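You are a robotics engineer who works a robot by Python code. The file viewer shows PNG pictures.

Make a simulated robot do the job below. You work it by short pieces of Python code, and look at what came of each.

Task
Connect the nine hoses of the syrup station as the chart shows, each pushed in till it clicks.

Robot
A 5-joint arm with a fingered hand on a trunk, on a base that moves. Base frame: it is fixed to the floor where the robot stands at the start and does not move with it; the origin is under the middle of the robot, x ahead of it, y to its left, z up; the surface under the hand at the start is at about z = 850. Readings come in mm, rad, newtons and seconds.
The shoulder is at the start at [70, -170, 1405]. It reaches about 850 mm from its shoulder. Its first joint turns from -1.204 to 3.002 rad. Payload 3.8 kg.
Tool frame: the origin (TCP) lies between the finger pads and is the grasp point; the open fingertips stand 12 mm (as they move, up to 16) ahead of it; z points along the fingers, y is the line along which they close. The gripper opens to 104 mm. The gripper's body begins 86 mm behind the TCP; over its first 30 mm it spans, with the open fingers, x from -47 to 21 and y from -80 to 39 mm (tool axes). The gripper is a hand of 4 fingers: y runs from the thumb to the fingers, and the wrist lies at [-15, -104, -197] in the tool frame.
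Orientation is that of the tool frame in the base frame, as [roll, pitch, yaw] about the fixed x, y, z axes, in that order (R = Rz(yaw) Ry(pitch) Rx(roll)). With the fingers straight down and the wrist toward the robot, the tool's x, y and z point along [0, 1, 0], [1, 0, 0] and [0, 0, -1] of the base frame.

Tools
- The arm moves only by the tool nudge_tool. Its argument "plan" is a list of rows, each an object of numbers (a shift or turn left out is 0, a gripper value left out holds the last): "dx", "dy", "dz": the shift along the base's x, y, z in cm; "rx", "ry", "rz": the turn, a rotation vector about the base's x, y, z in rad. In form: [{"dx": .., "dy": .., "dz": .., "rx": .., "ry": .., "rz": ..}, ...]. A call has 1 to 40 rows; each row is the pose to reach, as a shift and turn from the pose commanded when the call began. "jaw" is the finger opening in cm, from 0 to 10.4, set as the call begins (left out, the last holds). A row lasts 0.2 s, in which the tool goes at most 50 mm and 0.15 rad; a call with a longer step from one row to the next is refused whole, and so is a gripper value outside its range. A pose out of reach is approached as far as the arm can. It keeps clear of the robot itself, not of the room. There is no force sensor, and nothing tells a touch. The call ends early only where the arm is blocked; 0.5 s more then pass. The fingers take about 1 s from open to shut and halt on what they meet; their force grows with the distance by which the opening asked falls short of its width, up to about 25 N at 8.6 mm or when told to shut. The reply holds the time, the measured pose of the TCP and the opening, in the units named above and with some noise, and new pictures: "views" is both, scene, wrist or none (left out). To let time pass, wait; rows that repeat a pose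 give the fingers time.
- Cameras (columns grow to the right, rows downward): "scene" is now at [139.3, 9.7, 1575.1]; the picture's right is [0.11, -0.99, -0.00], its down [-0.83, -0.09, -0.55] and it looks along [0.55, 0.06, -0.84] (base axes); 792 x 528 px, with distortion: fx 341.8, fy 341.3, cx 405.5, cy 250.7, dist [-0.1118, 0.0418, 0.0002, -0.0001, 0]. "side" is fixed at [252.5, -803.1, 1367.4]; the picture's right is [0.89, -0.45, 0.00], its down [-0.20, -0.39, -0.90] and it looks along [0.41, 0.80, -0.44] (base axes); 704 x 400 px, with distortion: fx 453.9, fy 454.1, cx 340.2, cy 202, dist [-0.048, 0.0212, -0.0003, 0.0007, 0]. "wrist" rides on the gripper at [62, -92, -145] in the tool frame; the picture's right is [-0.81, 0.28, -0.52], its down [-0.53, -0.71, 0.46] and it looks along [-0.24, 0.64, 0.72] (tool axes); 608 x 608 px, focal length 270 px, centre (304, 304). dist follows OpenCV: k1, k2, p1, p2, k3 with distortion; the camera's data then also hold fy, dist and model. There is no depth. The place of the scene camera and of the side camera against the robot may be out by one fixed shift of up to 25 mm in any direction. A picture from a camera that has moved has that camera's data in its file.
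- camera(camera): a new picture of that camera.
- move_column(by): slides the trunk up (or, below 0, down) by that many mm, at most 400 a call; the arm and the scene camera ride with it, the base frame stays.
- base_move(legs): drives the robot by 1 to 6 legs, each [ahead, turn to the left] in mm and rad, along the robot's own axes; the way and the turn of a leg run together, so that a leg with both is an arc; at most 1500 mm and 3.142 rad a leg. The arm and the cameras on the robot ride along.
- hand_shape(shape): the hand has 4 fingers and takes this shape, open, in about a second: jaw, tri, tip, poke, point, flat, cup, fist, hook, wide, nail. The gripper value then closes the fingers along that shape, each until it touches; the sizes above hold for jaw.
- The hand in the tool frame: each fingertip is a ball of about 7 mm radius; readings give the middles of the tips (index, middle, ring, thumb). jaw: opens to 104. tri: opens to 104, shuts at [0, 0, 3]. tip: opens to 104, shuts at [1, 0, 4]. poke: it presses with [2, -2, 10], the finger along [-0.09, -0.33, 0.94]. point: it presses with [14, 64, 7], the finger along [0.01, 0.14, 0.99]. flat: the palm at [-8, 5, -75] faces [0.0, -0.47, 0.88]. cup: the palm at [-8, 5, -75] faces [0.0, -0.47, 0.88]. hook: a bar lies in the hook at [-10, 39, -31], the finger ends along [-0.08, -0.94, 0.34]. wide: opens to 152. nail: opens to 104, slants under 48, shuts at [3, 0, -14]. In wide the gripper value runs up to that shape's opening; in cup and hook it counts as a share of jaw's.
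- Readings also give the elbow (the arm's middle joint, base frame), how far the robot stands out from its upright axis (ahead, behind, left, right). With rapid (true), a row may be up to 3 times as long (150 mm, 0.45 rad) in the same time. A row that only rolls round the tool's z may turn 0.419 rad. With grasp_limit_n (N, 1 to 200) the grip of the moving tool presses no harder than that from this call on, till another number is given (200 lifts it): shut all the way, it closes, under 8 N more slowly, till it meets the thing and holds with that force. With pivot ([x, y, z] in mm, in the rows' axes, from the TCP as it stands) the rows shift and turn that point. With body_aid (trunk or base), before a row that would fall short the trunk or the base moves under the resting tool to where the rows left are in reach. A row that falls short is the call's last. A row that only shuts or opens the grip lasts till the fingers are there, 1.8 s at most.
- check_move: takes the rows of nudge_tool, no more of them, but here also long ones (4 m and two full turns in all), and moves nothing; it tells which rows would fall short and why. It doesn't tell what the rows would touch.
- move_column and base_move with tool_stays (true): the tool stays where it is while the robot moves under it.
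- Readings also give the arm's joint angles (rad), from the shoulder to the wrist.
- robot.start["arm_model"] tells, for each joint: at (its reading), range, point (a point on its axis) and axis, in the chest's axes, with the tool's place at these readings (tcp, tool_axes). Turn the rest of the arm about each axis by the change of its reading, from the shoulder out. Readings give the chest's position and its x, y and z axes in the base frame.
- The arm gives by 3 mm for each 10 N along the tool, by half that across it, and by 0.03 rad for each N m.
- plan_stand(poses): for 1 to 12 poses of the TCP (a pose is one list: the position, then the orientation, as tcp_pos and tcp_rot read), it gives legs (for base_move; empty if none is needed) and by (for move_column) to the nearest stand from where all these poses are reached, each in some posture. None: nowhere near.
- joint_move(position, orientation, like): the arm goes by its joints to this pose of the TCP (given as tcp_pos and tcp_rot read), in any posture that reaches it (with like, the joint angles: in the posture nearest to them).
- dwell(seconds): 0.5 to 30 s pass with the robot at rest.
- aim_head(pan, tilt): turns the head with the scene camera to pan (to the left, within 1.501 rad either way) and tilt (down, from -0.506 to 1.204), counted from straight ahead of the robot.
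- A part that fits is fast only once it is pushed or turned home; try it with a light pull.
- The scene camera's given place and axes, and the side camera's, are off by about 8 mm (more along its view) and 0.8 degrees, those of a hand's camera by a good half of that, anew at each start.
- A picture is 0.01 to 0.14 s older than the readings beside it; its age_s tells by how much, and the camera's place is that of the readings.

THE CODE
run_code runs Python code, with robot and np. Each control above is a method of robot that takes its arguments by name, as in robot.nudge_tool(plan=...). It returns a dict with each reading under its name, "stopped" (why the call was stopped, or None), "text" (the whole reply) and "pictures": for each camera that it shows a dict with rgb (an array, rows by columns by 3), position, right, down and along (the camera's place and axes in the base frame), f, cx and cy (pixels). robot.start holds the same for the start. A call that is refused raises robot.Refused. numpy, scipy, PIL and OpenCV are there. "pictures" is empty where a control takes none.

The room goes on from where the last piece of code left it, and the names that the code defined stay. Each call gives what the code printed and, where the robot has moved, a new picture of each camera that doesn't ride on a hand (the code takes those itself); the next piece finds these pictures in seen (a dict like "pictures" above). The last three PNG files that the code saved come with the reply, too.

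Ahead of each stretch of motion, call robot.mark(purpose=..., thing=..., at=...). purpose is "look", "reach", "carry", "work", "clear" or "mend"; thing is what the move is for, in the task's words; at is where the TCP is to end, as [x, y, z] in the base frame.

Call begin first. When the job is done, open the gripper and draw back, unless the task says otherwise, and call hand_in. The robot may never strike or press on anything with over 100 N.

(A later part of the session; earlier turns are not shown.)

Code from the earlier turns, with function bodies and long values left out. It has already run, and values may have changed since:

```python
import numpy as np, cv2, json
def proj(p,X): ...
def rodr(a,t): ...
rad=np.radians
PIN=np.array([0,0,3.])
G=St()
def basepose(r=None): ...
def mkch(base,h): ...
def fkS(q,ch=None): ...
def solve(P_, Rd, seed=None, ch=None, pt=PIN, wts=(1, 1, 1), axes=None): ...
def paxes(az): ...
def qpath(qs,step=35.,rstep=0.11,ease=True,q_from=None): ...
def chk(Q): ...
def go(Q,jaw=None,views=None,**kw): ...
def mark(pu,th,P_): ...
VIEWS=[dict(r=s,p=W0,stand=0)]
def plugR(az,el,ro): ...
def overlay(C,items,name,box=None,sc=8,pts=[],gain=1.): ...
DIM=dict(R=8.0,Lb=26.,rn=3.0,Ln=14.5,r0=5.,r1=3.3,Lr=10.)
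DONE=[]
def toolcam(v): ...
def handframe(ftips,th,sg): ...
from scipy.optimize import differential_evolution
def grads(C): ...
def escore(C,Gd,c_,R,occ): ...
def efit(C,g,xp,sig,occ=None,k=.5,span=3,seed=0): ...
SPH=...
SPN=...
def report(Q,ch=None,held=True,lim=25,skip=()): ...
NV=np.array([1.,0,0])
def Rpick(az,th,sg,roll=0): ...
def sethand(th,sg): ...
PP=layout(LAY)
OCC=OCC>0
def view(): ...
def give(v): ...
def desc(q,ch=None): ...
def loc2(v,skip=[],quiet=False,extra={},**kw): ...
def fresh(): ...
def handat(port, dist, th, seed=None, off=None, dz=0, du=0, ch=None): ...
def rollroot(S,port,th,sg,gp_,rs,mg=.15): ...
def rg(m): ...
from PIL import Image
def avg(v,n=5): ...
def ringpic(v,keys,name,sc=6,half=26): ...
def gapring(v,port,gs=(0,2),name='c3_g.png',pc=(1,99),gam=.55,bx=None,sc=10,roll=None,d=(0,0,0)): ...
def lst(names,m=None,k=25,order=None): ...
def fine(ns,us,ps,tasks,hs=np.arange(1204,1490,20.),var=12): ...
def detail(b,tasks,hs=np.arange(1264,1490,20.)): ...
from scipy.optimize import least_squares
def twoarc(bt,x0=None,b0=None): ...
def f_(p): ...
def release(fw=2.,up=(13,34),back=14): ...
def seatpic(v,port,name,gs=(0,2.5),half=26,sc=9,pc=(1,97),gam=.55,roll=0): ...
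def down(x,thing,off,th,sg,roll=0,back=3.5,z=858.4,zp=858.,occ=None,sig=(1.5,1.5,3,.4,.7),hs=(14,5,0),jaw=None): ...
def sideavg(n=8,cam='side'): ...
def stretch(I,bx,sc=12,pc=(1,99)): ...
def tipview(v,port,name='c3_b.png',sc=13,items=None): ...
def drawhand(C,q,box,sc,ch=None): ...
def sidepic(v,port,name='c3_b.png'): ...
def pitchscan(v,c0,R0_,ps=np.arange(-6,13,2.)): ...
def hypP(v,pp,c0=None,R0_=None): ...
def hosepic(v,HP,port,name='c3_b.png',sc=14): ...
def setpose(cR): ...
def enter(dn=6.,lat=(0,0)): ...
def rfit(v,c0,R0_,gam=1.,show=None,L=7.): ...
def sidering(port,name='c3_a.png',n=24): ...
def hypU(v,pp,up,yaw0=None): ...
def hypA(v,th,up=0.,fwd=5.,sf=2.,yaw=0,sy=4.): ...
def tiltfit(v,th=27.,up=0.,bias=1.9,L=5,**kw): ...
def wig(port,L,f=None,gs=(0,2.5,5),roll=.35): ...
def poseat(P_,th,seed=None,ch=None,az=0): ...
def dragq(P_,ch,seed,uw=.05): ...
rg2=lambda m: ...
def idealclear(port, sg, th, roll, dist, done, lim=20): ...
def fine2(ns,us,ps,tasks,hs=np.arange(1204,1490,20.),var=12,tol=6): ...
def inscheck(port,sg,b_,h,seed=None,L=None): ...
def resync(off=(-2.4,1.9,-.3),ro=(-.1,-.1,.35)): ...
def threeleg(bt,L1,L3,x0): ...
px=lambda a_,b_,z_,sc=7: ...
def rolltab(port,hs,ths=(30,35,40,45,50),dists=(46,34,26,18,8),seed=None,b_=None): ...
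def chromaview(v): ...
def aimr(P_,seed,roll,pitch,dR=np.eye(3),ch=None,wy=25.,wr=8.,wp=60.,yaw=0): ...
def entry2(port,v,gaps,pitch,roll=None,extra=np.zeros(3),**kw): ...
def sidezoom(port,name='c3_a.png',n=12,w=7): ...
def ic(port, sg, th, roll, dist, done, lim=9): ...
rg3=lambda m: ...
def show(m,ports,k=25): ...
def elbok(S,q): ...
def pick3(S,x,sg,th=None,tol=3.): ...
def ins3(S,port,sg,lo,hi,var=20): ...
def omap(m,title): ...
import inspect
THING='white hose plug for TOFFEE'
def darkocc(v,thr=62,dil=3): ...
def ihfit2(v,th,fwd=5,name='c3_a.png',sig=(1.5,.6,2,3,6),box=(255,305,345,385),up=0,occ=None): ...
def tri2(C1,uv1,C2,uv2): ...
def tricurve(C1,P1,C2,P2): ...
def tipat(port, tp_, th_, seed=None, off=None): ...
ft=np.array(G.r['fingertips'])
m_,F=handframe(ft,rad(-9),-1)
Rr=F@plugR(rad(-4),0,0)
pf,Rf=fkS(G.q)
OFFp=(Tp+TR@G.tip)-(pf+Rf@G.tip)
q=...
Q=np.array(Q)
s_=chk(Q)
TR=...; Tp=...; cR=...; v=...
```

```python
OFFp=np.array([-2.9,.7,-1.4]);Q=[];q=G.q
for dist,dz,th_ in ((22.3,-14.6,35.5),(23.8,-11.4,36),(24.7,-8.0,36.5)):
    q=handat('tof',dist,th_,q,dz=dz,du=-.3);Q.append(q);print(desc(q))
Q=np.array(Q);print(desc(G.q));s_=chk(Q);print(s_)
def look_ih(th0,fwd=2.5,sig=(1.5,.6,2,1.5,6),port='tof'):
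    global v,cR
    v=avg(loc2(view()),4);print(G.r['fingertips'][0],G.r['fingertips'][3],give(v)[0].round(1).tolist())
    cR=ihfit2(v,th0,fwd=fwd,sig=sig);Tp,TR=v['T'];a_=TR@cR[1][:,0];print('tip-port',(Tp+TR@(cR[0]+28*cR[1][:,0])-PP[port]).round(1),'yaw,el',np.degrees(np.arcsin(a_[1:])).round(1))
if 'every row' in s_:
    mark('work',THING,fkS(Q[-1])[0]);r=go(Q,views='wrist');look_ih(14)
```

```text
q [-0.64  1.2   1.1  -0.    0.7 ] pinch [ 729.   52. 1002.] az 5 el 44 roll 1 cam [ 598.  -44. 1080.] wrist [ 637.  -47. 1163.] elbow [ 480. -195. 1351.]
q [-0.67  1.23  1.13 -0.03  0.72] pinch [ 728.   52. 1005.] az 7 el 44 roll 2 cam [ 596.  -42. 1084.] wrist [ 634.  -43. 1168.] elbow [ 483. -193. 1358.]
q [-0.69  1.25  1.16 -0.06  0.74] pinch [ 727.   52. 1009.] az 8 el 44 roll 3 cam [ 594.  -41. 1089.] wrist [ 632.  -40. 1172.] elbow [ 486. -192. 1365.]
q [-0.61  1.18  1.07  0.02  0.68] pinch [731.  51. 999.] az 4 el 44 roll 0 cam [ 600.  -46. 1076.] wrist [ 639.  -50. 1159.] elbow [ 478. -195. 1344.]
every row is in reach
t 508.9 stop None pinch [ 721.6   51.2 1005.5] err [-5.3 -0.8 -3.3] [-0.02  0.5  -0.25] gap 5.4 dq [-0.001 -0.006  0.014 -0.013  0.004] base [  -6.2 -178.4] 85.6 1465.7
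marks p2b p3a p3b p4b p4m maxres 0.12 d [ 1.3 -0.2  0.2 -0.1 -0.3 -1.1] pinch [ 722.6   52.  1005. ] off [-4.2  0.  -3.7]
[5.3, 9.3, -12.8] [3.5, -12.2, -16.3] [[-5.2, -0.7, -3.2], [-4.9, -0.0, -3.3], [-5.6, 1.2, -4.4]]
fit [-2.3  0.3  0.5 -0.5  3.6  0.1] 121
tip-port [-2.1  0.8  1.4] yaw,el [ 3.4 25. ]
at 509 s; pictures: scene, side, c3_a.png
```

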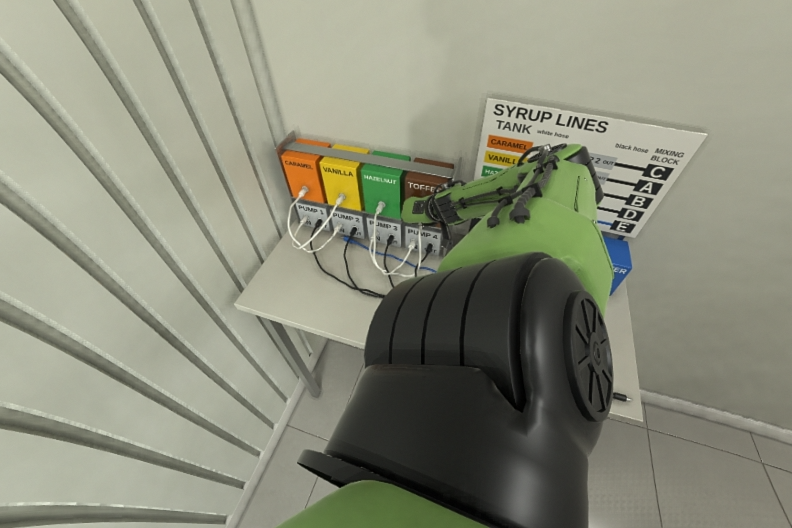

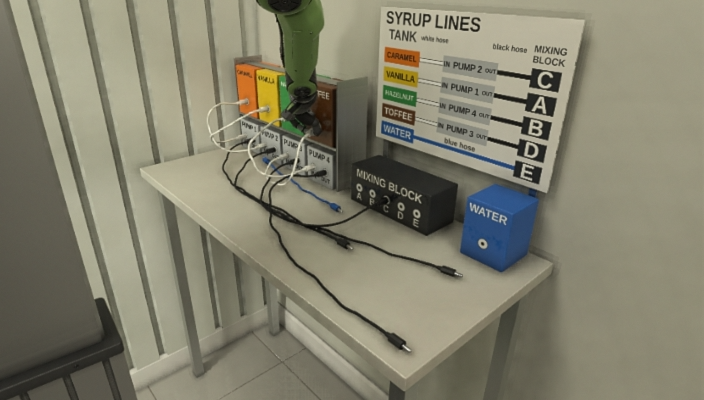

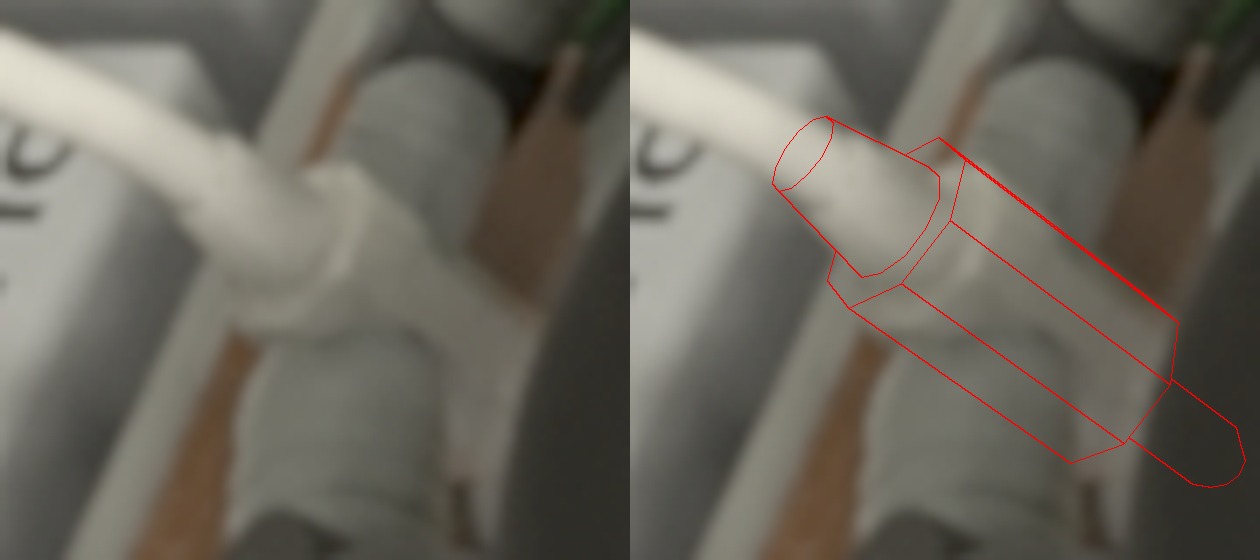

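```python
Q=[];q=G.q
for dist,dz,th_ in ((25.2,-4.6,37.5),(25.2,-1.6,39),(24.6,.6,41),(23,1.0,43)):
    q=handat('tof',dist,th_,q,dz=dz,du=-.3);Q.append(q);print(desc(q))
Q=np.array(Q);s_=chk(Q);print(s_)
if 'every row' in s_:
    mark('work',THING,fkS(Q[-1])[0]);r=go(Q,views='wrist');look_ih(41,fwd=3)
    gapring(v,'tof',(6,9,12),'c3_b.png',roll=0,sc=7,gam=.8)
```

```text
q [-0.72  1.28  1.19 -0.1   0.74] pinch [ 726.   52. 1012.] az 10 el 45 roll 5 cam [ 593.  -39. 1092.] wrist [ 629.  -36. 1177.] elbow [ 489. -189. 1372.]
q [-0.74  1.29  1.21 -0.14  0.74] pinch [ 726.   52. 1015.] az 12 el 46 roll 6 cam [ 591.  -38. 1094.] wrist [ 625.  -31. 1179.] elbow [ 490. -187. 1377.]
q [-0.75  1.3   1.24 -0.19  0.71] pinch [ 727.   52. 1017.] az 15 el 48 roll 8 cam [ 590.  -36. 1094.] wrist [ 621.  -28. 1181.] elbow [ 491. -186. 1380.]
q [-0.73  1.29  1.24 -0.22  0.66] pinch [ 729.   52. 1018.] az 17 el 49 roll 9 cam [ 590.  -36. 1092.] wrist [ 618.  -25. 1179.] elbow [ 490. -187. 1377.]
every row is in reach
t 510.7 stop None pinch [ 723.8   50.8 1015.1] err [-4.7 -1.2 -2.6] [-0.19  0.26  0.04] gap 4.0 dq [-0.007 -0.     0.017 -0.014  0.004] base [  -6.2 -178.4] 85.6 1465.7
marks p2b p4a p4b p4m maxres 0.2 d [ 1.1  0.  -0.4 -0.7 -0.3 -1.3] pinch [ 724.1   51.9 1015. ] off [-4.4 -0.1 -2.6]
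[5.1, 5.4, -14.7] [4.2, -7.9, -17.6] [[-4.7, -1.1, -2.6], [-4.9, -0.1, -2.2], [-6.4, 0.9, -1.9]]
fit [ 0.4 -0.   2.5 -0.9 -6.3  0.6] 62
tip-port [ 4.2 -4.3  1.3] yaw,el [-7.4 -2. ]
at 513 s; pictures: scene, side, c3_a.png, c3_b.png
```

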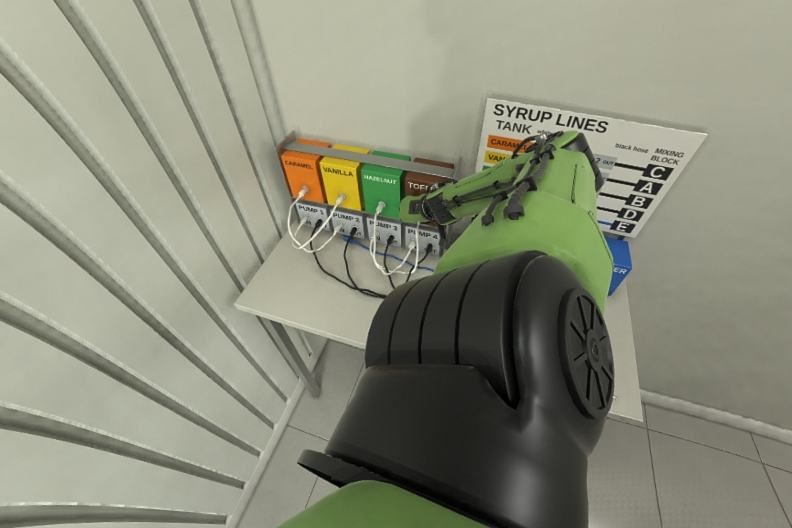

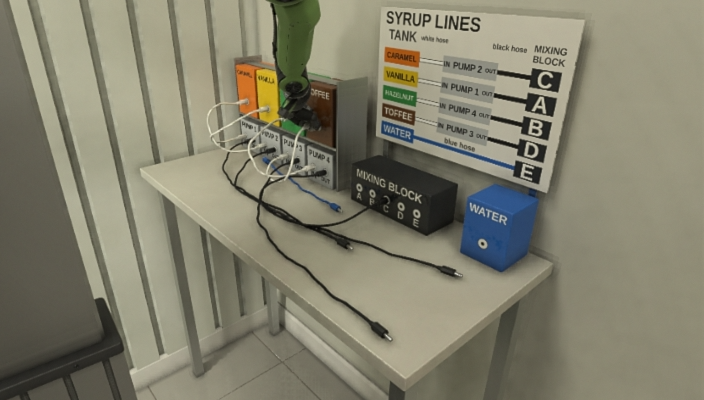

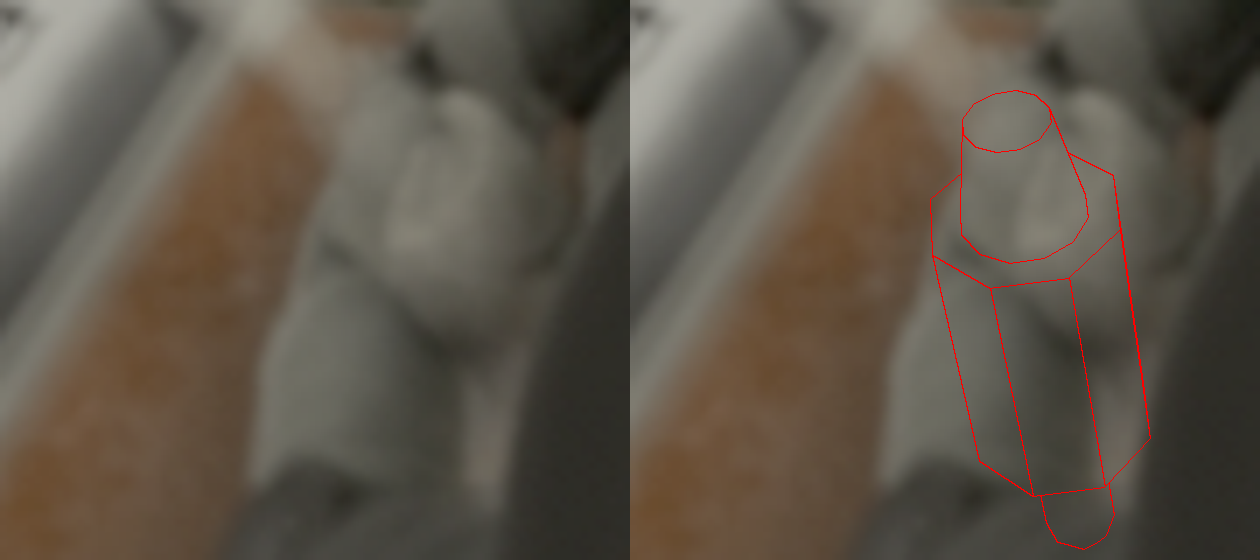

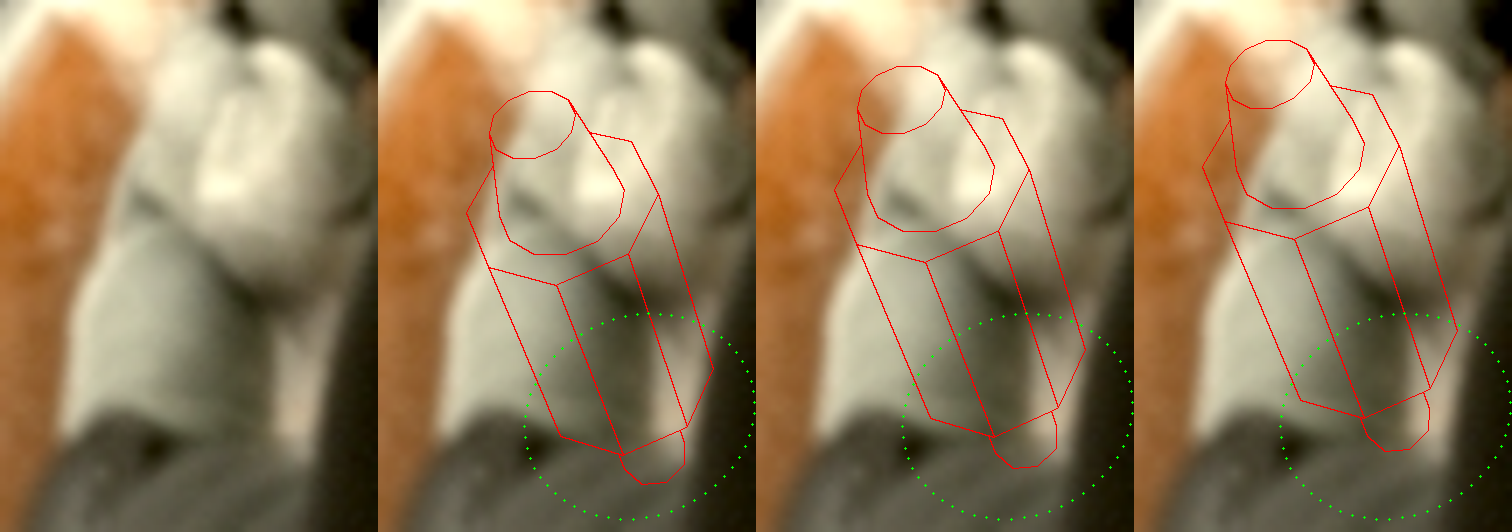

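```python
v=avg(fresh(),4)
Image.fromarray(v['C']['rgb']).resize((912,912)).save('c3_a.png');Image.fromarray(stretch(v['avg'],(255,270,365,400),8,(1,99.5))).save('c3_b.png')
Cs_=sideavg(6);Image.fromarray(stretch(Cs_['avg'],(245,90,345,200),9,(0,100))).save('c3_c.png')
```

```text
marks p4a p4b p4m maxres 0.1 d [ 1.9 -0.5  1.  -0.1 -0.5 -0.2] pinch [ 725.2   51.8 1016.8] off [-3.3 -0.2 -0.9]
at 522 s; pictures: c3_a.png, c3_b.png, c3_c.png
```

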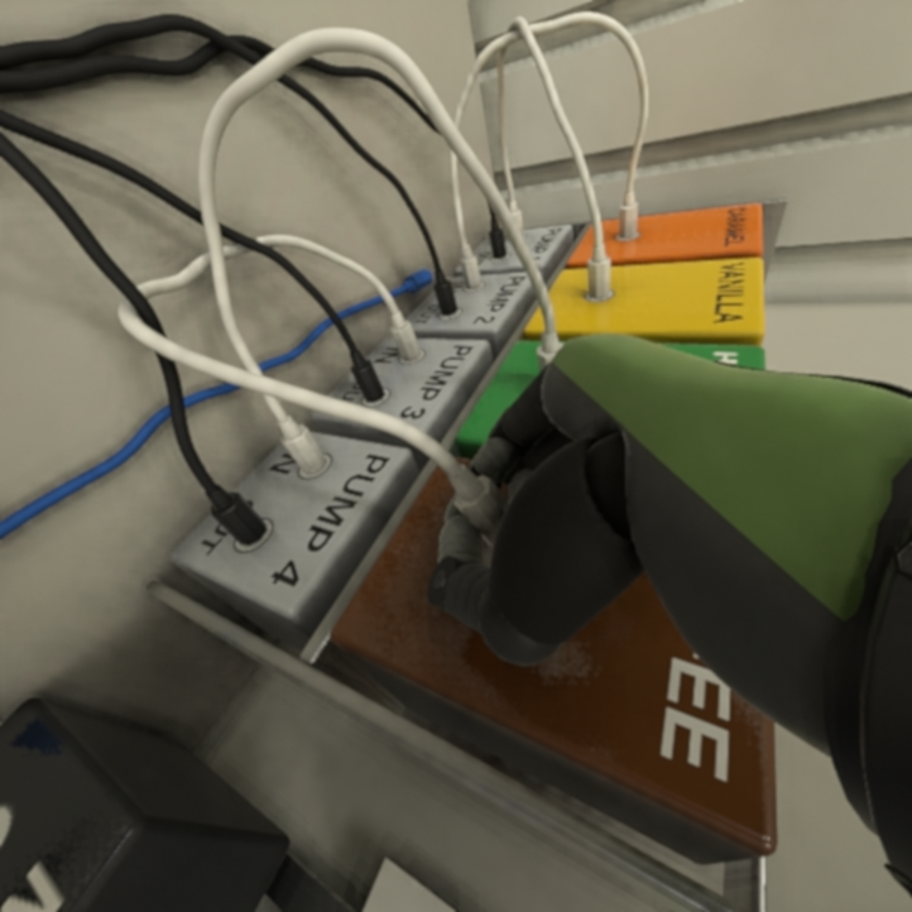

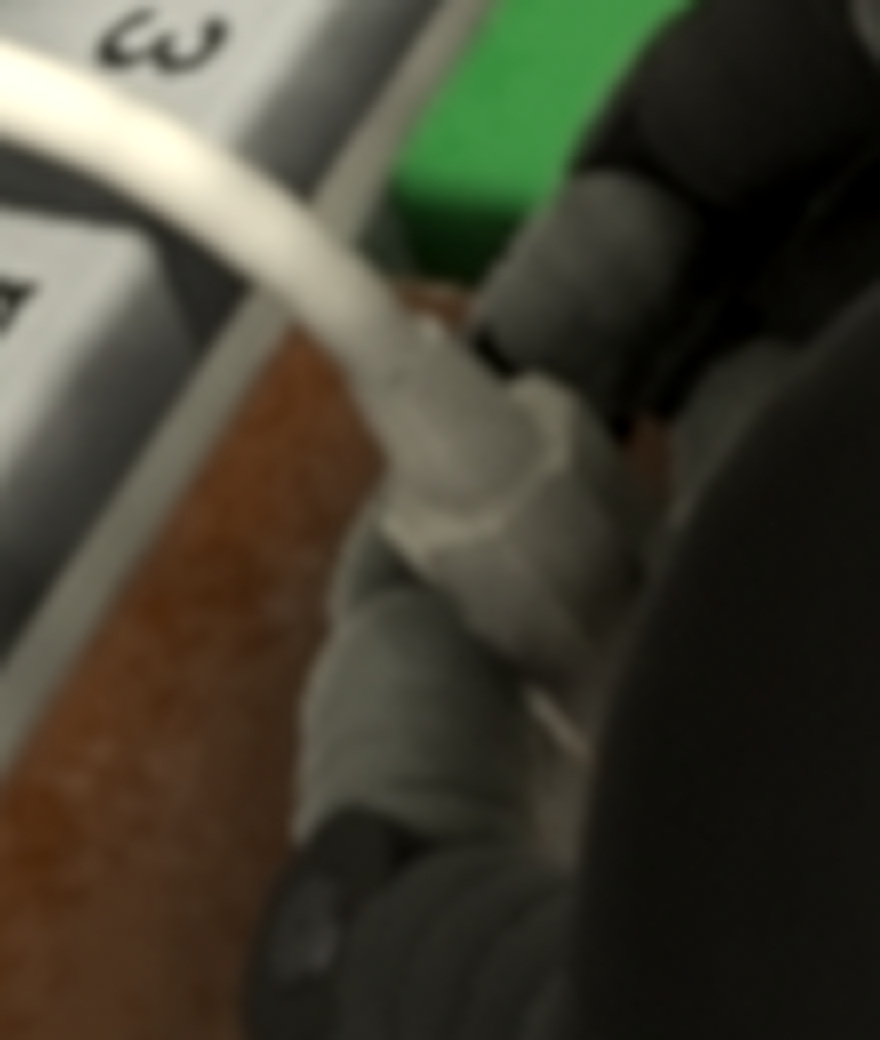

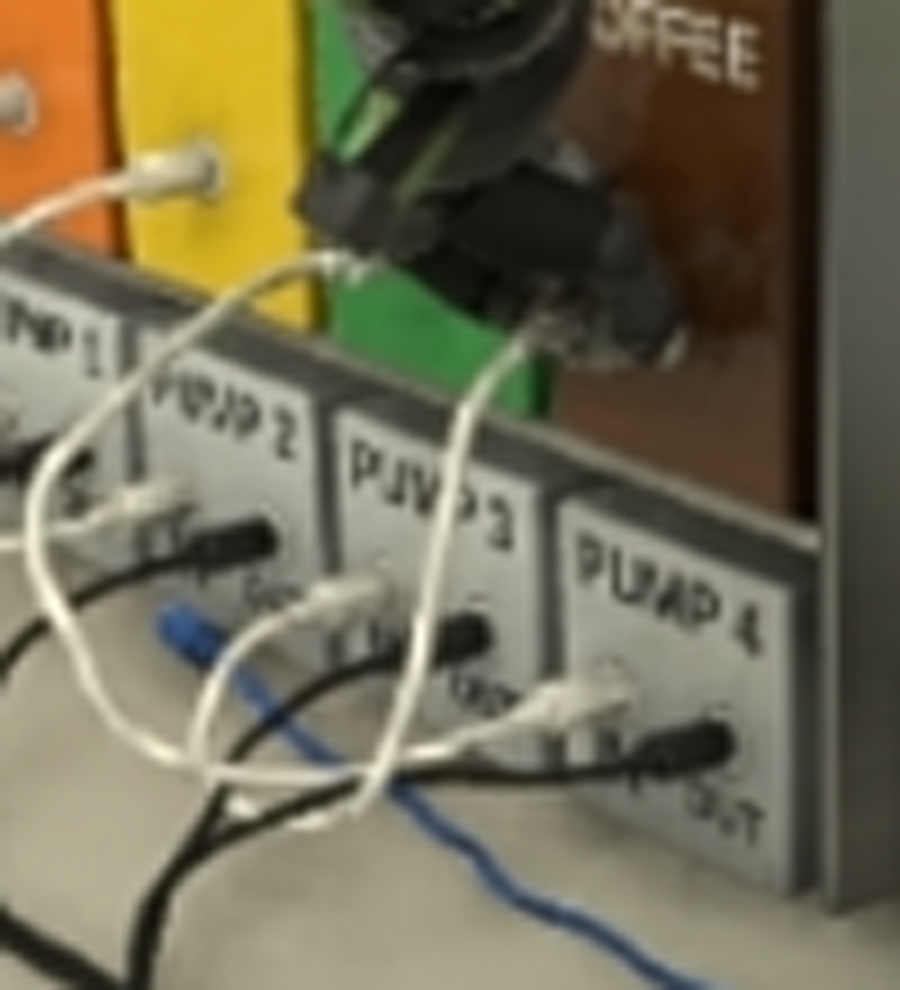

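```python
def ptfit(C,uvs,pts,x0,sig,show=None,box=None):
    # plug pose from hand-marked points; x = n,u,z,az,el,roll
    def g(x): return x[:3],plugR(rad(x[3]),rad(x[4]),rad(x[5]))
    def f(x):
        c_,R=g(x);return np.r_[((proj(C,np.array(pts)@R.T+c_)-uvs)/.6).ravel(),(x-x0)/sig]
    so=least_squares(f,x0);return so.x,g(so.x),so.fun
print(DIM);bx=(255,270,365,400)
uvs=(np.array([(470,450),(385,352)])/8-.5)+bx[:2]
Tp,TR=v['T'];x0=np.r_[Tp+TR@PIN+[0,0,10],0,15,0]
for el in (5,15,25):
    x0[4]=el;x,g,res=ptfit(v['C'],uvs,[(-12.75,0,0),(-22.75,0,0)],x0,np.array([8,1,8,3,8,1.]));print(x.round(1),res.round(1),(g[0]+28*g[1][:,0]-PP['tof']).round(1))
gf=lambda x:(x[:3],plugR(rad(x[3]),rad(x[4]),x[5]))
occ=np.zeros((608,608),bool);cv2.fillPoly(occ.view(np.uint8),[np.array([(365,300),(338,335),(328,360),(326,400),(400,400),(400,300)])],1)
x2,sc_=efit(v['C'],gf,np.r_[x[:5],0],[2,1.5,2,4,6,1],occ,k=.5,span=3);print(x2.round(1),sc_,(gf(x2)[0]+28*gf(x2)[1][:,0]-PP['tof']).round(1),'vs pinch',(x2[:3]-(Tp+TR@PIN)).round(1))
C_=dict(v['C']);C_['rgb']=(np.clip(v['avg']/110,0,1)*255).astype(np.uint8);overlay(C_,[gf(x2)],'c3_a.png',box=(275,295,350,385),sc=9)
```

```text
{'R': 8.0, 'Lb': 25.5, 'rn': 3.1, 'Ln': 15.8, 'r0': 5.2, 'r1': 3.45, 'Lr': 10.0}
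[ 713.9   52.2 1028.9    2.6   18.     0. ] [-0.5  0.7  0.5 -0.6 -1.4  0.3  0.3  0.9  1.6  0. ] [-8.2  0.2 22.4]
[ 714.1   52.3 1029.2    2.    19.9    0. ] [-0.2  0.8  0.2 -0.7 -1.4  0.4  0.3  0.7  0.6  0. ] [-8.3 -0.  23.6]
[ 714.3   52.4 1029.6    1.2   21.9    0. ] [ 0.1  0.9 -0.2 -0.7 -1.4  0.5  0.3  0.4 -0.4  0. ] [-8.4 -0.3 24.8]
[ 714.2   52.3 1029.5    2.1   19.2    0.5] 184.6542080857659 [-8.1  0.1 23.5] vs pinch [-11.1   0.4  12.7]
at 522 s; pictures: c3_a.png
```

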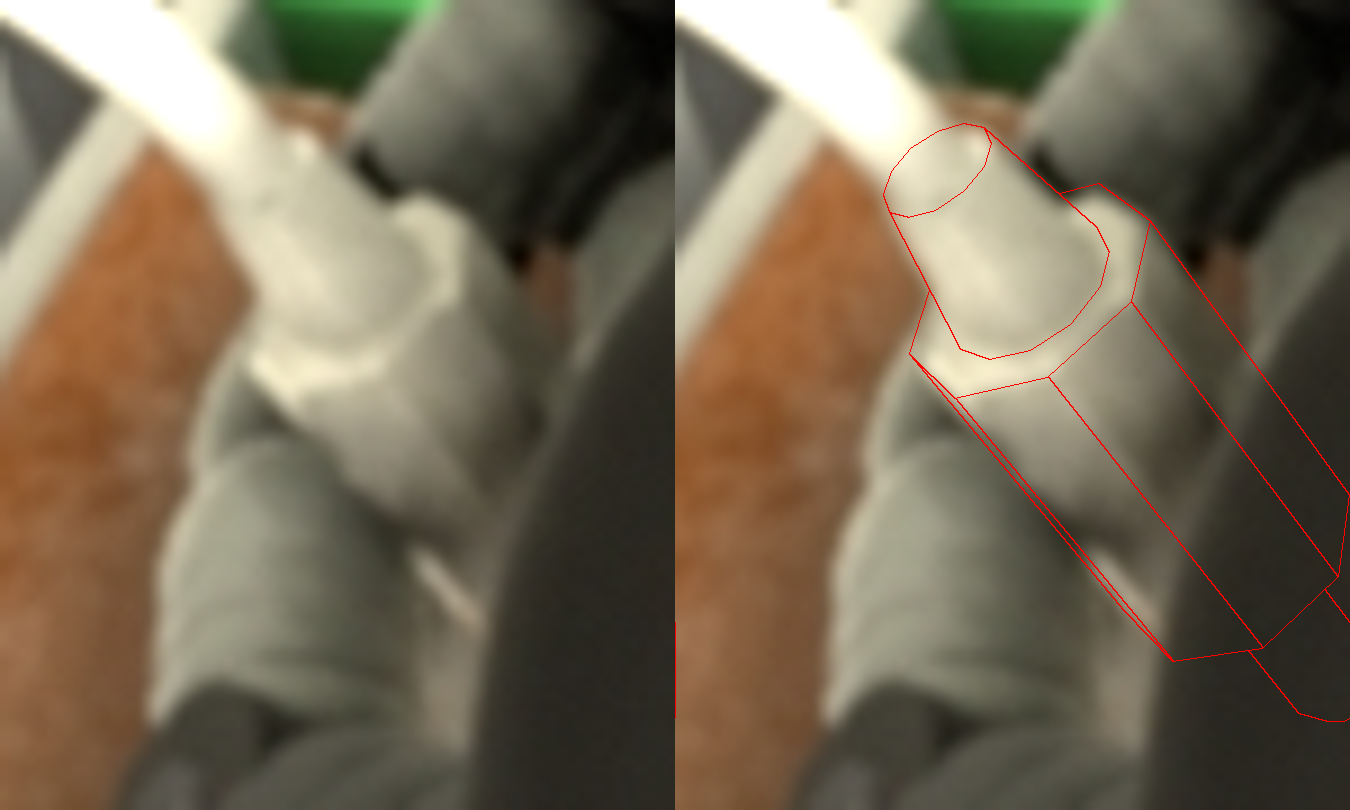

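```python
v_old=v;v=avg(fresh(),6);print(np.abs(cv2.GaussianBlur(v['avg']-v_old['avg'],(0,0),1))[280:390,260:360].max())
Cs_=sideavg(8)
sW=np.array([(545,325),(500,360),(468,405),(445,510),(420,640),(395,740),(365,805),(320,822),(240,806),(200,765),(205,700),(250,630),(320,600)])/9+[245,90]-.5
wW=np.array([(450,468),(430,447),(400,428),(340,408),(260,383),(180,358),(135,330),(125,305),(165,288),(200,264),(270,240),(340,262),(390,305)])/1.5-.5
print(tricurve(v['C'],wW[:7],Cs_,sW[:8]).round(1));print(tricurve(v['C'],wW[7:],Cs_,sW[6:]).round(1))
sK=np.array([(650,760),(560,778),(430,775),(350,790),(250,835),(170,890),(135,980)])/9+[245,90]-.5
wK=np.array([(212,490),(185,445),(175,390),(160,335),(125,285),(60,210),(10,150)])/1.5-.5
print(tricurve(v['C'],wK,Cs_,sK).round(1))
Tp,TR=v['T'];P_=SPH[:,:3]@TR.T+Tp-(Tp+TR@PIN);print([(nme,a_.round().tolist(),r_) for nme,a_,r_ in zip(SPN,P_,SPH[:,3])][:14]);print(Tp+TR@PIN,[(TR@(np.array(f_)-PIN)).round() for f_ in G.r['fingertips']])
Image.fromarray(stretch(v['avg']**.6,(280,300,345,385),12,(1,97))).save('c3_a.png')
```

```text
marks p4a p4b p4m maxres 0.1 d [ 2.  -0.5  1.  -0.1 -0.5 -0.2] pinch [ 725.3   51.8 1016.8] off [-3.2 -0.2 -0.9]
13.638286649895399
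[[ 693.6   52.8 1018.8    0. ]
 [ 686.4   54.2 1012.4    0.2]
 [ 677.5   52.3 1004.8    0.1]
 [ 668.8   49.   986.2    0.1]
 [ 657.5   44.3  960.6    0. ]
 [ 645.1   38.2  937.5    0. ]
 [ 637.6   42.4  912.2    0.1]]
[[632.4  51.3 897.    0.1]
 [635.8  73.7 885.    0.1]
 [634.8  96.3 880.8   0.1]
 [640.2 140.9 878.2   0. ]
 [662.  162.9 898.6   0. ]
 [702.7 192.2 898.2   0. ]]
[[711.9  27.8 896.9   0.1]
 [686.5  32.5 898.4   0.2]
 [665.   43.4 901.2   0.2]
 [645.6  52.8 901.2   0. ]
 [626.5  54.3 900.8   0.1]
 [601.5  54.3 897.5   0.1]
 [584.7  56.7 890.5   0.1]]
[('itip', [-0.0, 13.0, -3.0], np.float64(7.0)), ('idip', [-4.0, 29.0, -1.0], np.float64(7.5)), ('imid', [-14.0, 39.0, 5.0], np.float64(8.0)), ('ipip', [-25.0, 48.0, 13.0], np.float64(9.0)), ('imcp', [-52.0, 31.0, 44.0], np.float64(14.0)), ('mpip', [-3.0, 38.0, 17.0], np.float64(8.0)), ('mdip', [-3.0, 15.0, 20.0], np.float64(8.0)), ('rpip', [9.0, 39.0, 33.0], np.float64(8.0)), ('rdip', [7.0, 16.0, 36.0], np.float64(8.0)), ('rmcp', [-20.0, 35.0, 69.0], np.float64(14.0)), ('ttip', [0.0, -12.0, 3.0], np.float64(7.7)), ('tip2', [-2.0, -34.0, 9.0], np.float64(9.0)), ('tmid', [-25.0, -37.0, 39.0], np.float64(13.0)), ('tbase', [-50.0, -27.0, 62.0], np.float64(18.0))]
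[ 725.25   51.83 1016.81] [array([-2.,  6., -2.]), array([-22.,   7.,  40.]), array([-14.,   7.,  56.]), array([-3., -6.,  3.])]
at 533 s; pictures: c3_a.png
```

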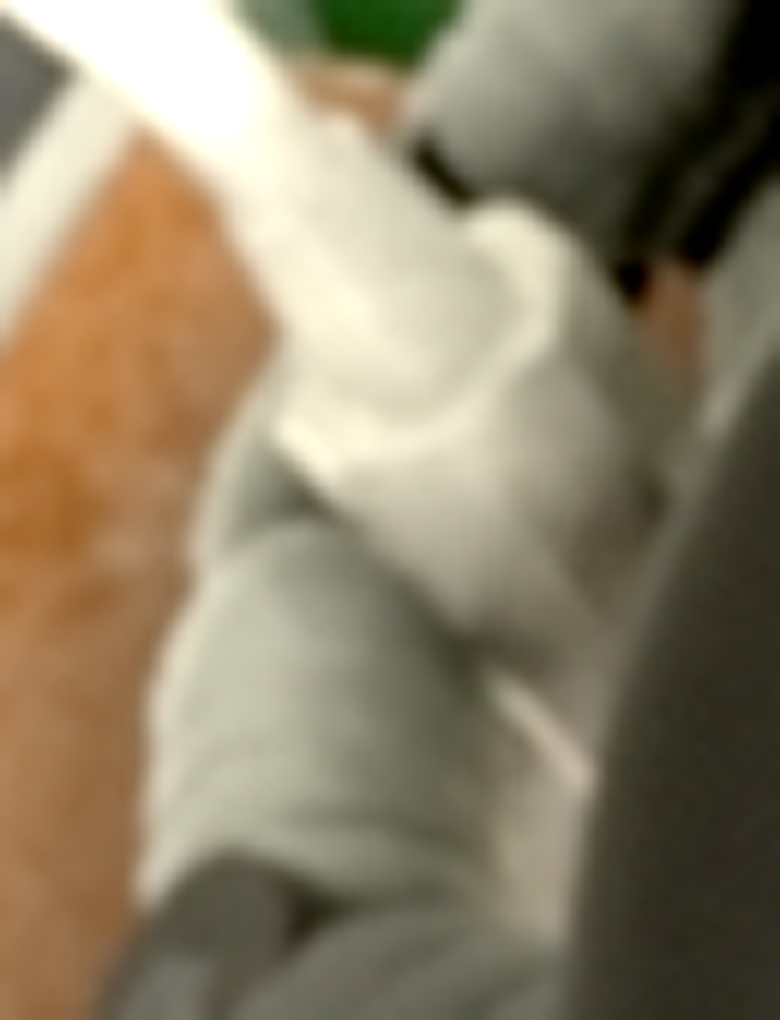

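```python
for ro in (-75,-60,-45,45,60):
    print('thumb-up',-ro,[idealclear('tof',-1,th_,ro,d_,DONE,lim=15) for th_,d_ in ((45,35),(50,12))])
b0=basepose()[0]
Sg=np.array([[b0[0],b0[1],rad(hd),h] for hd in range(20,141,5) for h in range(1189,1490,20)])
for lo,hi in ((-98,-27),(27,98)):
    rs=np.arange(lo,hi,7.)*-1;Rr=[];
    for th_,g_ in ((35,10),(50,10),(50,-22)):
        ra,qa=rollroot(Sg,'tof',th_,-1,g_,rs);ra[~((qa[:,2]>.5)&elbok(Sg,qa))]=np.nan;Rr.append(ra)
    Rr=np.array(Rr).T;m=~np.isnan(Rr).any(1)
    for hd in np.unique(Sg[m,2]):
        k=m&(Sg[:,2]==hd);print(round(np.degrees(hd)),' '.join('%d:%s'%(s[3],'/'.join('%d'%a for a in r_)) for s,r_ in zip(Sg[k],Rr[k])))
```

```text
thumb-up 75 [[], [(1, 'rack', 'rpip')]]
thumb-up 60 [[], [(1, 'rack', 'rpip')]]
thumb-up 45 [[], [(1, 'rack', 'rpip')]]
thumb-up -45 [[], [(1, 'rack', 'rpip')]]
thumb-up -60 [[], [(1, 'rack', 'rpip')]]
45 1249:-88/-64/-69 1269:-90/-64/-70
50 1209:-68/-49/-55 1229:-69/-49/-54 1249:-70/-49/-55 1269:-72/-49/-55 1289:-75/-49/-56 1309:-78/-50/-57
55 1189:-48/-35/-41 1209:-49/-35/-40 1229:-50/-34/-40 1249:-51/-34/-40 1269:-52/-34/-40 1289:-54/-34/-40 1309:-56/-34/-41 1329:-59/-34/-41 1349:-64/-35/-43
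35 1189:30/28/30 1209:30/28/30 1229:30/28/30 1249:30/28/30 1269:30/28/30 1289:30/28/30 1309:30/28/30 1329:30/27/30 1349:30/27/30 1369:30/27/29 1389:29/27/29 1409:29/27/29 1429:29/27/29 1449:29/27/29
40 1189:33/32/34 1209:33/32/34 1229:33/32/34 1249:33/32/34 1269:33/32/34 1289:33/32/34 1309:33/31/33 1329:33/31/33 1349:33/31/33 1369:33/31/33 1389:33/30/33 1409:33/30/32 1429:33/30/32 1449:32/30/32 1469:32/29/31
45 1189:37/36/38 1209:37/37/38 1229:37/37/38 1249:37/36/38 1269:37/36/38 1289:37/36/38 1309:37/36/38 1329:37/36/37 1349:37/35/37 1369:37/35/37 1389:37/34/36 1409:36/34/36 1429:36/33/35 1449:36/33/35 1469:35/32/34 1489:35/32/34
50 1209:41/42/43 1229:42/42/43 1249:42/42/43 1269:42/42/43 1289:42/41/43 1309:42/41/42 1329:42/41/42 1349:42/40/42 1369:41/40/41 1389:41/39/41 1409:41/38/40 1429:40/37/39 1449:40/37/39 1469:39/36/38 1489:39/35/37
55 1229:46/48/49 1249:47/48/49 1269:47/48/48 1289:47/47/48 1309:47/47/48 1329:47/46/47 1349:47/46/47 1369:46/45/46 1389:46/44/46 1409:45/43/45 1429:45/42/44 1449:44/41/43 1469:44/40/42 1489:43/39/41
60 1249:52/54/55 1269:52/54/55 1289:53/54/54 1309:53/53/54 1329:52/53/53 1349:52/52/53 1369:52/51/52 1389:51/50/51 1409:51/49/50 1429:50/48/49 1449:49/47/48 1469:49/45/47 1489:48/44/45
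65 1269:59/61/61 1289:59/61/61 1309:59/61/61 1329:58/60/60 1349:58/59/59 1369:58/58/59 1389:57/57/58 1409:57/56/56 1429:56/55/55 1449:55/53/54 1469:54/51/52 1489:53/50/51
70 1289:65/69/68 1309:65/69/68 1329:65/68/67 1349:65/67/67 1369:64/66/66 1389:63/65/64 1409:63/63/63 1429:62/62/62 1449:61/60/60 1469:59/58/58 1489:58/56/57
75 1309:72/77/76 1329:72/76/75 1349:72/75/74 1369:71/74/73 1389:70/73/72 1409:69/71/70 1429:68/70/69 1449:67/68/67 1469:65/66/65 1489:64/64/63
80 1329:80/85/84 1349:79/84/82 1369:78/83/81 1389:77/81/80 1409:76/80/78 1429:74/78/76 1449:73/76/74 1469:71/73/72
85 1329:87/95/92 1349:86/93/91 1369:85/92/89 1389:84/90/87 1409:82/88/85 1429:81/86/83
90 1409:88/96/93
at 533 s; pictures: none, as the robot has not moved
```

```python
HAZ=np.array([[713,173,1015],[680,173,1008],[645,168,985],[618,155,950],[622,125,915],[660,92,900],[713,79,895]],float)
def polyd(P_,L):
    L=np.array(L,float);a_,b_=L[:-1],L[1:];d=P_[:,None]-a_[None];e=b_-a_;t=((d*e).sum(2)/(e*e).sum(1)).clip(0,1);return np.linalg.norm(d-t[...,None]*e,axis=2).min(1)
def hoseclear(q,L,ch=None):
    p_,R=fkS(q,ch);d=polyd(SPH[:,:3]@R.T+p_,L)-SPH[:,3]-3.5;return round(d.min()),SPN[d.argmin()]
# haz loop from the current pictures
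sH=np.array([(345,262),(290,270),(220,315),(130,390),(50,470),(35,540),(70,640),(120,725),(200,770),(300,780),(420,755),(520,715)])/9+[245,90]-.5
wH=np.array([(545,320),(520,250),(470,160),(410,70),(340,38),(270,70),(215,130),(207,220),(225,330),(280,415)])/1.5-.5
a_=tricurve(v['C'],wH[:5],Cs_,sH[:8]);b_=tricurve(v['C'],wH[5:],Cs_,sH[5:]);print(np.vstack([a_,b_]).round())
sv=(G.c,G.Rp,G.tip,G.ax)
for hd,h in ((85.6,1336),(85.6,1380),(85.6,1420),(75,1336),(75,1400)):
    S_=np.array([[b0[0],b0[1],rad(hd),h]]);ra,qa=rollroot(S_,'tof',45,-1,10,np.arange(27,110,7.)*-1);ch=mkch(S_[0,:3],h);q=qa[0];print(hd,h,ra)
    for dist,th_ in ((50,35),(50,50),(50,60),(20,50),(7,52)):
        q=handat('tof',dist,th_,q,ch=ch);p_,R=fkS(q,ch);print('  ',dist,th_,desc(q,ch).split('az')[0],'y',R[:,1].round(2),'wrist',(p_+R@SPH[SPN.index('wrist'),:3]).round(),hoseclear(q,HAZ,ch))
```

```text
[[ 677.  121. 1032.    0.]
 [ 618.   28. 1063.    0.]
 [ 622.  130. 1008.    0.]
 [ 596.  124.  996.    0.]
 [ 584.  131.  969.    0.]
 [ 585.  121.  944.    0.]
 [ 594.  112.  915.    0.]
 [ 620.  101.  896.    0.]
 [ 659.   81.  894.    0.]
 [ 708.   78.  897.    0.]]
85.6 1336 [93.35]
   50 35 q [ 0.42  0.91  0.95 -1.82 -1.23] pinch [ 702.   53. 1017.]  y [ 0.01  0.12 -0.99] wrist [ 610.  199. 1137.] (16, 'palm')
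   50 50 q [ 0.23  0.93  1.17 -1.81 -1.38] pinch [ 701.   53. 1017.]  y [-0.02 -0.01 -1.  ] wrist [ 575.  185. 1120.] (24, 'palm')
   50 60 q [ 0.13  0.94  1.28 -1.79 -1.51] pinch [ 701.   53. 1017.]  y [-0.03 -0.13 -0.99] wrist [ 556.  173. 1110.] (31, 'palm')
   20 50 q [ 0.3   0.94  1.03 -1.7  -1.41] pinch [ 731.   52. 1017.]  y [-0.02  0.03 -1.  ] wrist [ 605.  181. 1125.] (17, 'palm')
   7 52 q [ 0.31  0.95  1.   -1.64 -1.45] pinch [ 744.   52. 1017.]  y [-0.02  0.03 -1.  ] wrist [ 614.  177. 1125.] (17, 'palm')
85.6 1380 [90.02]
   50 35 q [ 0.41  0.86  0.85 -1.7  -1.18] pinch [ 702.   52. 1017.]  y [ 0.01  0.16 -0.99] wrist [ 610.  194. 1143.] (19, 'palm')
   50 50 q [ 0.22  0.88  1.09 -1.69 -1.31] pinch [ 701.   52. 1017.]  y [-0.02  0.05 -1.  ] wrist [ 575.  178. 1129.] (28, 'palm')
   50 60 q [ 0.11  0.89  1.21 -1.66 -1.42] pinch [ 701.   52. 1017.]  y [-0.03 -0.04 -1.  ] wrist [ 556.  164. 1120.] (35, 'rmcp')
   20 50 q [ 0.3   0.89  0.95 -1.57 -1.34] pinch [ 731.   52. 1017.]  y [-0.02  0.09 -1.  ] wrist [ 605.  174. 1133.] (21, 'palm')
   7 52 q [ 0.31  0.9   0.91 -1.51 -1.38] pinch [ 744.   52. 1017.]  y [-0.02  0.09 -1.  ] wrist [ 614.  169. 1134.] (21, 'palm')
85.6 1420 [86.41]
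   50 35 q [ 0.43  0.82  0.74 -1.56 -1.13] pinch [ 702.   52. 1017.]  y [ 0.01  0.22 -0.98] wrist [ 610.  187. 1151.] (24, 'rmcp')
   50 50 q [ 0.22  0.84  1.01 -1.56 -1.24] pinch [ 701.   52. 1017.]  y [-0.02  0.12 -0.99] wrist [ 575.  170. 1137.] (28, 'rmcp')
   50 60 q [ 0.1   0.85  1.14 -1.53 -1.33] pinch [ 701.   52. 1017.]  y [-0.03  0.05 -1.  ] wrist [ 556.  155. 1130.] (34, 'rmcp')
   20 50 q [ 0.3   0.85  0.85 -1.43 -1.28] pinch [ 731.   52. 1017.]  y [-0.02  0.16 -0.99] wrist [ 605.  165. 1141.] (26, 'palm')
   7 52 q [ 0.31  0.86  0.81 -1.37 -1.32] pinch [ 744.   52. 1017.]  y [-0.02  0.16 -0.99] wrist [ 614.  160. 1142.] (26, 'palm')
75 1336 [74.96]
   50 35 q [ 0.54  0.76  1.12 -1.78 -1.21] pinch [ 702.   52. 1017.]  y [ 0.01  0.39 -0.92] wrist [ 610.  159. 1173.] (26, 'rmcp')
   50 50 q [ 0.38  0.79  1.33 -1.73 -1.33] pinch [ 701.   52. 1017.]  y [-0.02  0.33 -0.94] wrist [ 575.  142. 1159.] (30, 'rmcp')
   50 60 q [ 0.28  0.81  1.44 -1.67 -1.42] pinch [ 701.   52. 1017.]  y [-0.03  0.26 -0.96] wrist [ 556.  128. 1149.] (35, 'rmcp')
   20 50 q [ 0.44  0.8   1.19 -1.63 -1.37] pinch [ 731.   52. 1017.]  y [-0.02  0.34 -0.94] wrist [ 605.  140. 1160.] (29, 'rmcp')
   7 52 q [ 0.45  0.81  1.16 -1.57 -1.41] pinch [ 744.   52. 1017.]  y [-0.02  0.34 -0.94] wrist [ 614.  136. 1159.] (30, 'rmcp')
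75 1400 [71.63]
   50 35 q [ 0.51  0.71  0.99 -1.6  -1.14] pinch [ 702.   52. 1017.]  y [ 0.01  0.43 -0.9 ] wrist [ 610.  153. 1177.] (28, 'rmcp')
   50 50 q [ 0.32  0.74  1.22 -1.54 -1.24] pinch [ 701.   52. 1017.]  y [-0.02  0.39 -0.92] wrist [ 575.  132. 1165.] (32, 'rmcp')
   50 60 q [ 0.21  0.76  1.34 -1.47 -1.3 ] pinch [ 701.   52. 1017.]  y [-0.03  0.36 -0.93] wrist [ 556.  114. 1156.] (37, 'rmcp')
   20 50 q [ 0.4   0.75  1.08 -1.44 -1.28] pinch [ 731.   52. 1017.]  y [-0.02  0.4  -0.91] wrist [ 605.  130. 1166.] (30, 'rmcp')
   7 52 q [ 0.41  0.76  1.04 -1.38 -1.32] pinch [ 744.   52. 1017.]  y [-0.02  0.4  -0.92] wrist [ 614.  126. 1164.] (31, 'rmcp')
at 533 s; pictures: none, as the robot has not moved
```

```python
G.c,G.Rp,G.tip,G.ax=sv;sethand(43,-1);b0=basepose()[0]
HAZ=np.array([[713,173,1015],[660,168,1005],[610,148,990],[585,128,960],[594,112,915],[620,101,896],[659,81,894],[713,79,895]],float)
for h in (1380,1400,1420):
    ch=mkch(b0,h)
    for az in (-70,-80,-90):
        q,e,d=solve(np.array([635,-70,858.]),Rpick(az,43,-1,-3),np.array([-.44,.91,1.45,-1.64,1.11]),ch,axes=paxes(rad(az)),wts=(3,.1,3));print(h,az,q.round(2),'theta',round(43+e[1],1),e.round(1))
hN=1400;chN=mkch(b0,hN)
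def freepose(P_,az,th_,seed,ch=None,wts=(1.5,.7,1)): return solve(np.array(P_,float),Rpick(az,th_,-1,-4),seed,ch,axes=paxes(rad(az)),wts=wts)[0]
qa=freepose([700,42,1008],-12,43,G.q);qb=freepose([668,5,985],-42,43,qa);qc=freepose([652,-25,975],-58,42,qb)
for q in (G.q,qa,qb,qc): print(desc(q),hoseclear(q,HAZ))
print(desc(qc,chN),hoseclear(qc,HAZ,chN))
qd=freepose([640,-55,882],-74,43,qc,chN);qe=freepose([636,-70,860],-80,43,qd,chN,wts=(3,.3,2))
for q in (qd,qe): print(desc(q,chN),hoseclear(q,HAZ,chN))
report([qe],chN,held=False,lim=12)
```

```text
1380 -70 [-0.55  0.91  1.44 -1.29  1.27] theta 38.0 [-0. -5. -0.]
1380 -80 [-0.39  0.85  1.33 -1.45  1.21] theta 42.0 [-0. -1. -0.]
1380 -90 [-0.25  0.81  1.19 -1.56  1.18] theta 44.7 [0.  1.7 0. ]
1400 -70 [-0.56  0.89  1.39 -1.17  1.33] theta 32.9 [ -0.  -10.1  -0. ]
1400 -80 [-0.4   0.83  1.29 -1.35  1.26] theta 37.8 [-0.  -5.2 -0. ]
1400 -90 [-0.25  0.79  1.15 -1.47  1.23] theta 41.0 [-0. -2. -0.]
1420 -70 [-0.56  0.87  1.33 -1.03  1.39] theta 27.0 [ -0.1 -16.   -0. ]
1420 -80 [-0.4   0.81  1.24 -1.24  1.31] theta 33.1 [-0.  -9.9 -0. ]
1420 -90 [-0.25  0.77  1.1  -1.37  1.28] theta 36.9 [-0.  -6.1 -0. ]
q [-0.73  1.29  1.24 -0.22  0.66] pinch [ 729.   52. 1018.] az 0 el 0 roll 9 cam [ 590.  -36. 1092.] wrist [ 618.  -25. 1179.] elbow [ 490. -187. 1377.] (62, 'ipip')
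q [-0.79  1.3   1.38 -0.46  1.03] pinch [ 700.   42. 1008.] az -17 el -6 roll 3 cam [ 547.   -9. 1088.] wrist [ 584.  -20. 1172.] elbow [ 491. -190. 1381.] (67, 'ipip')
q [-0.63  1.09  1.5  -0.98  1.07] pinch [668.   5. 985.] az -43 el -3 roll 0 cam [ 502.   24. 1052.] wrist [ 523.   -3. 1138.] elbow [ 463. -213. 1321.] (93, 'imcp')
q [-0.54  0.99  1.5  -1.24  1.12] pinch [652. -25. 975.] az -58 el -2 roll -1 cam [ 494.   38. 1036.] wrist [ 505.    8. 1122.] elbow [ 445. -214. 1291.] (108, 'ipip')
q [-0.54  0.99  1.5  -1.24  1.12] pinch [652. -25. 909.] az -58 el -2 roll -1 cam [494.  38. 970.] wrist [ 505.    8. 1056.] elbow [ 445. -214. 1225.] (60, 'ipip')
q [-0.41  0.87  1.36 -1.39  1.15] pinch [640. -55. 882.] az -74 el -1 roll -1 cam [505.  50. 941.] wrist [ 508.   19. 1028.] elbow [ 422. -201. 1188.] (73, 'imcp')
q [-0.37  0.82  1.27 -1.37  1.21] pinch [636. -70. 860.] az -80 el -3 roll -1 cam [513.  46. 923.] wrist [ 512.   13. 1008.] elbow [ 412. -197. 1175.] (84, 'imcp')
clear table/itip:3@0 table/ttip:3@0 table/tip2:3@0 table/idip:8@0 | margin 0.64
at 533 s; pictures: none, as the robot has not moved
```

```python
hN=1386;chN=mkch(b0,hN);qc=freepose([652,-25,984],-58,43,qb);qb=freepose([668,5,991],-42,44,qa)
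Q=qpath([qa,qb,qc],step=20,rstep=.1);s_=chk(Q);print(len(Q),s_);report(Q,held=False,lim=15)
if 'every row' in s_:
    mark('mend',THING,fkS(Q[-1])[0]);r=go(Q,views='wrist');v=view();print(r['fingertips'])
    Image.fromarray(v['C']['rgb']).resize((912,912)).save('c3_a.png')
```

```text
14 every row is in reach
clear rack/rpip:5@0 rack/rdip:8@0 | margin 0.36
t 539.2 stop None pinch [648.4 -25.6 982.9] err [-3.7 -0.6 -1.1] [ 0.02  0.26 -0.22] gap 0.0 dq [ 0.004 -0.007  0.006 -0.009 -0.002] base [  -6.2 -178.4] 85.6 1465.7
[[3.4, 2.8, -13.5], [-8.0, -1.1, -59.6], [-25.3, -3.9, -65.2], [2.5, -7.3, -16.0]]
at 540 s; pictures: scene, side, c3_a.png
```

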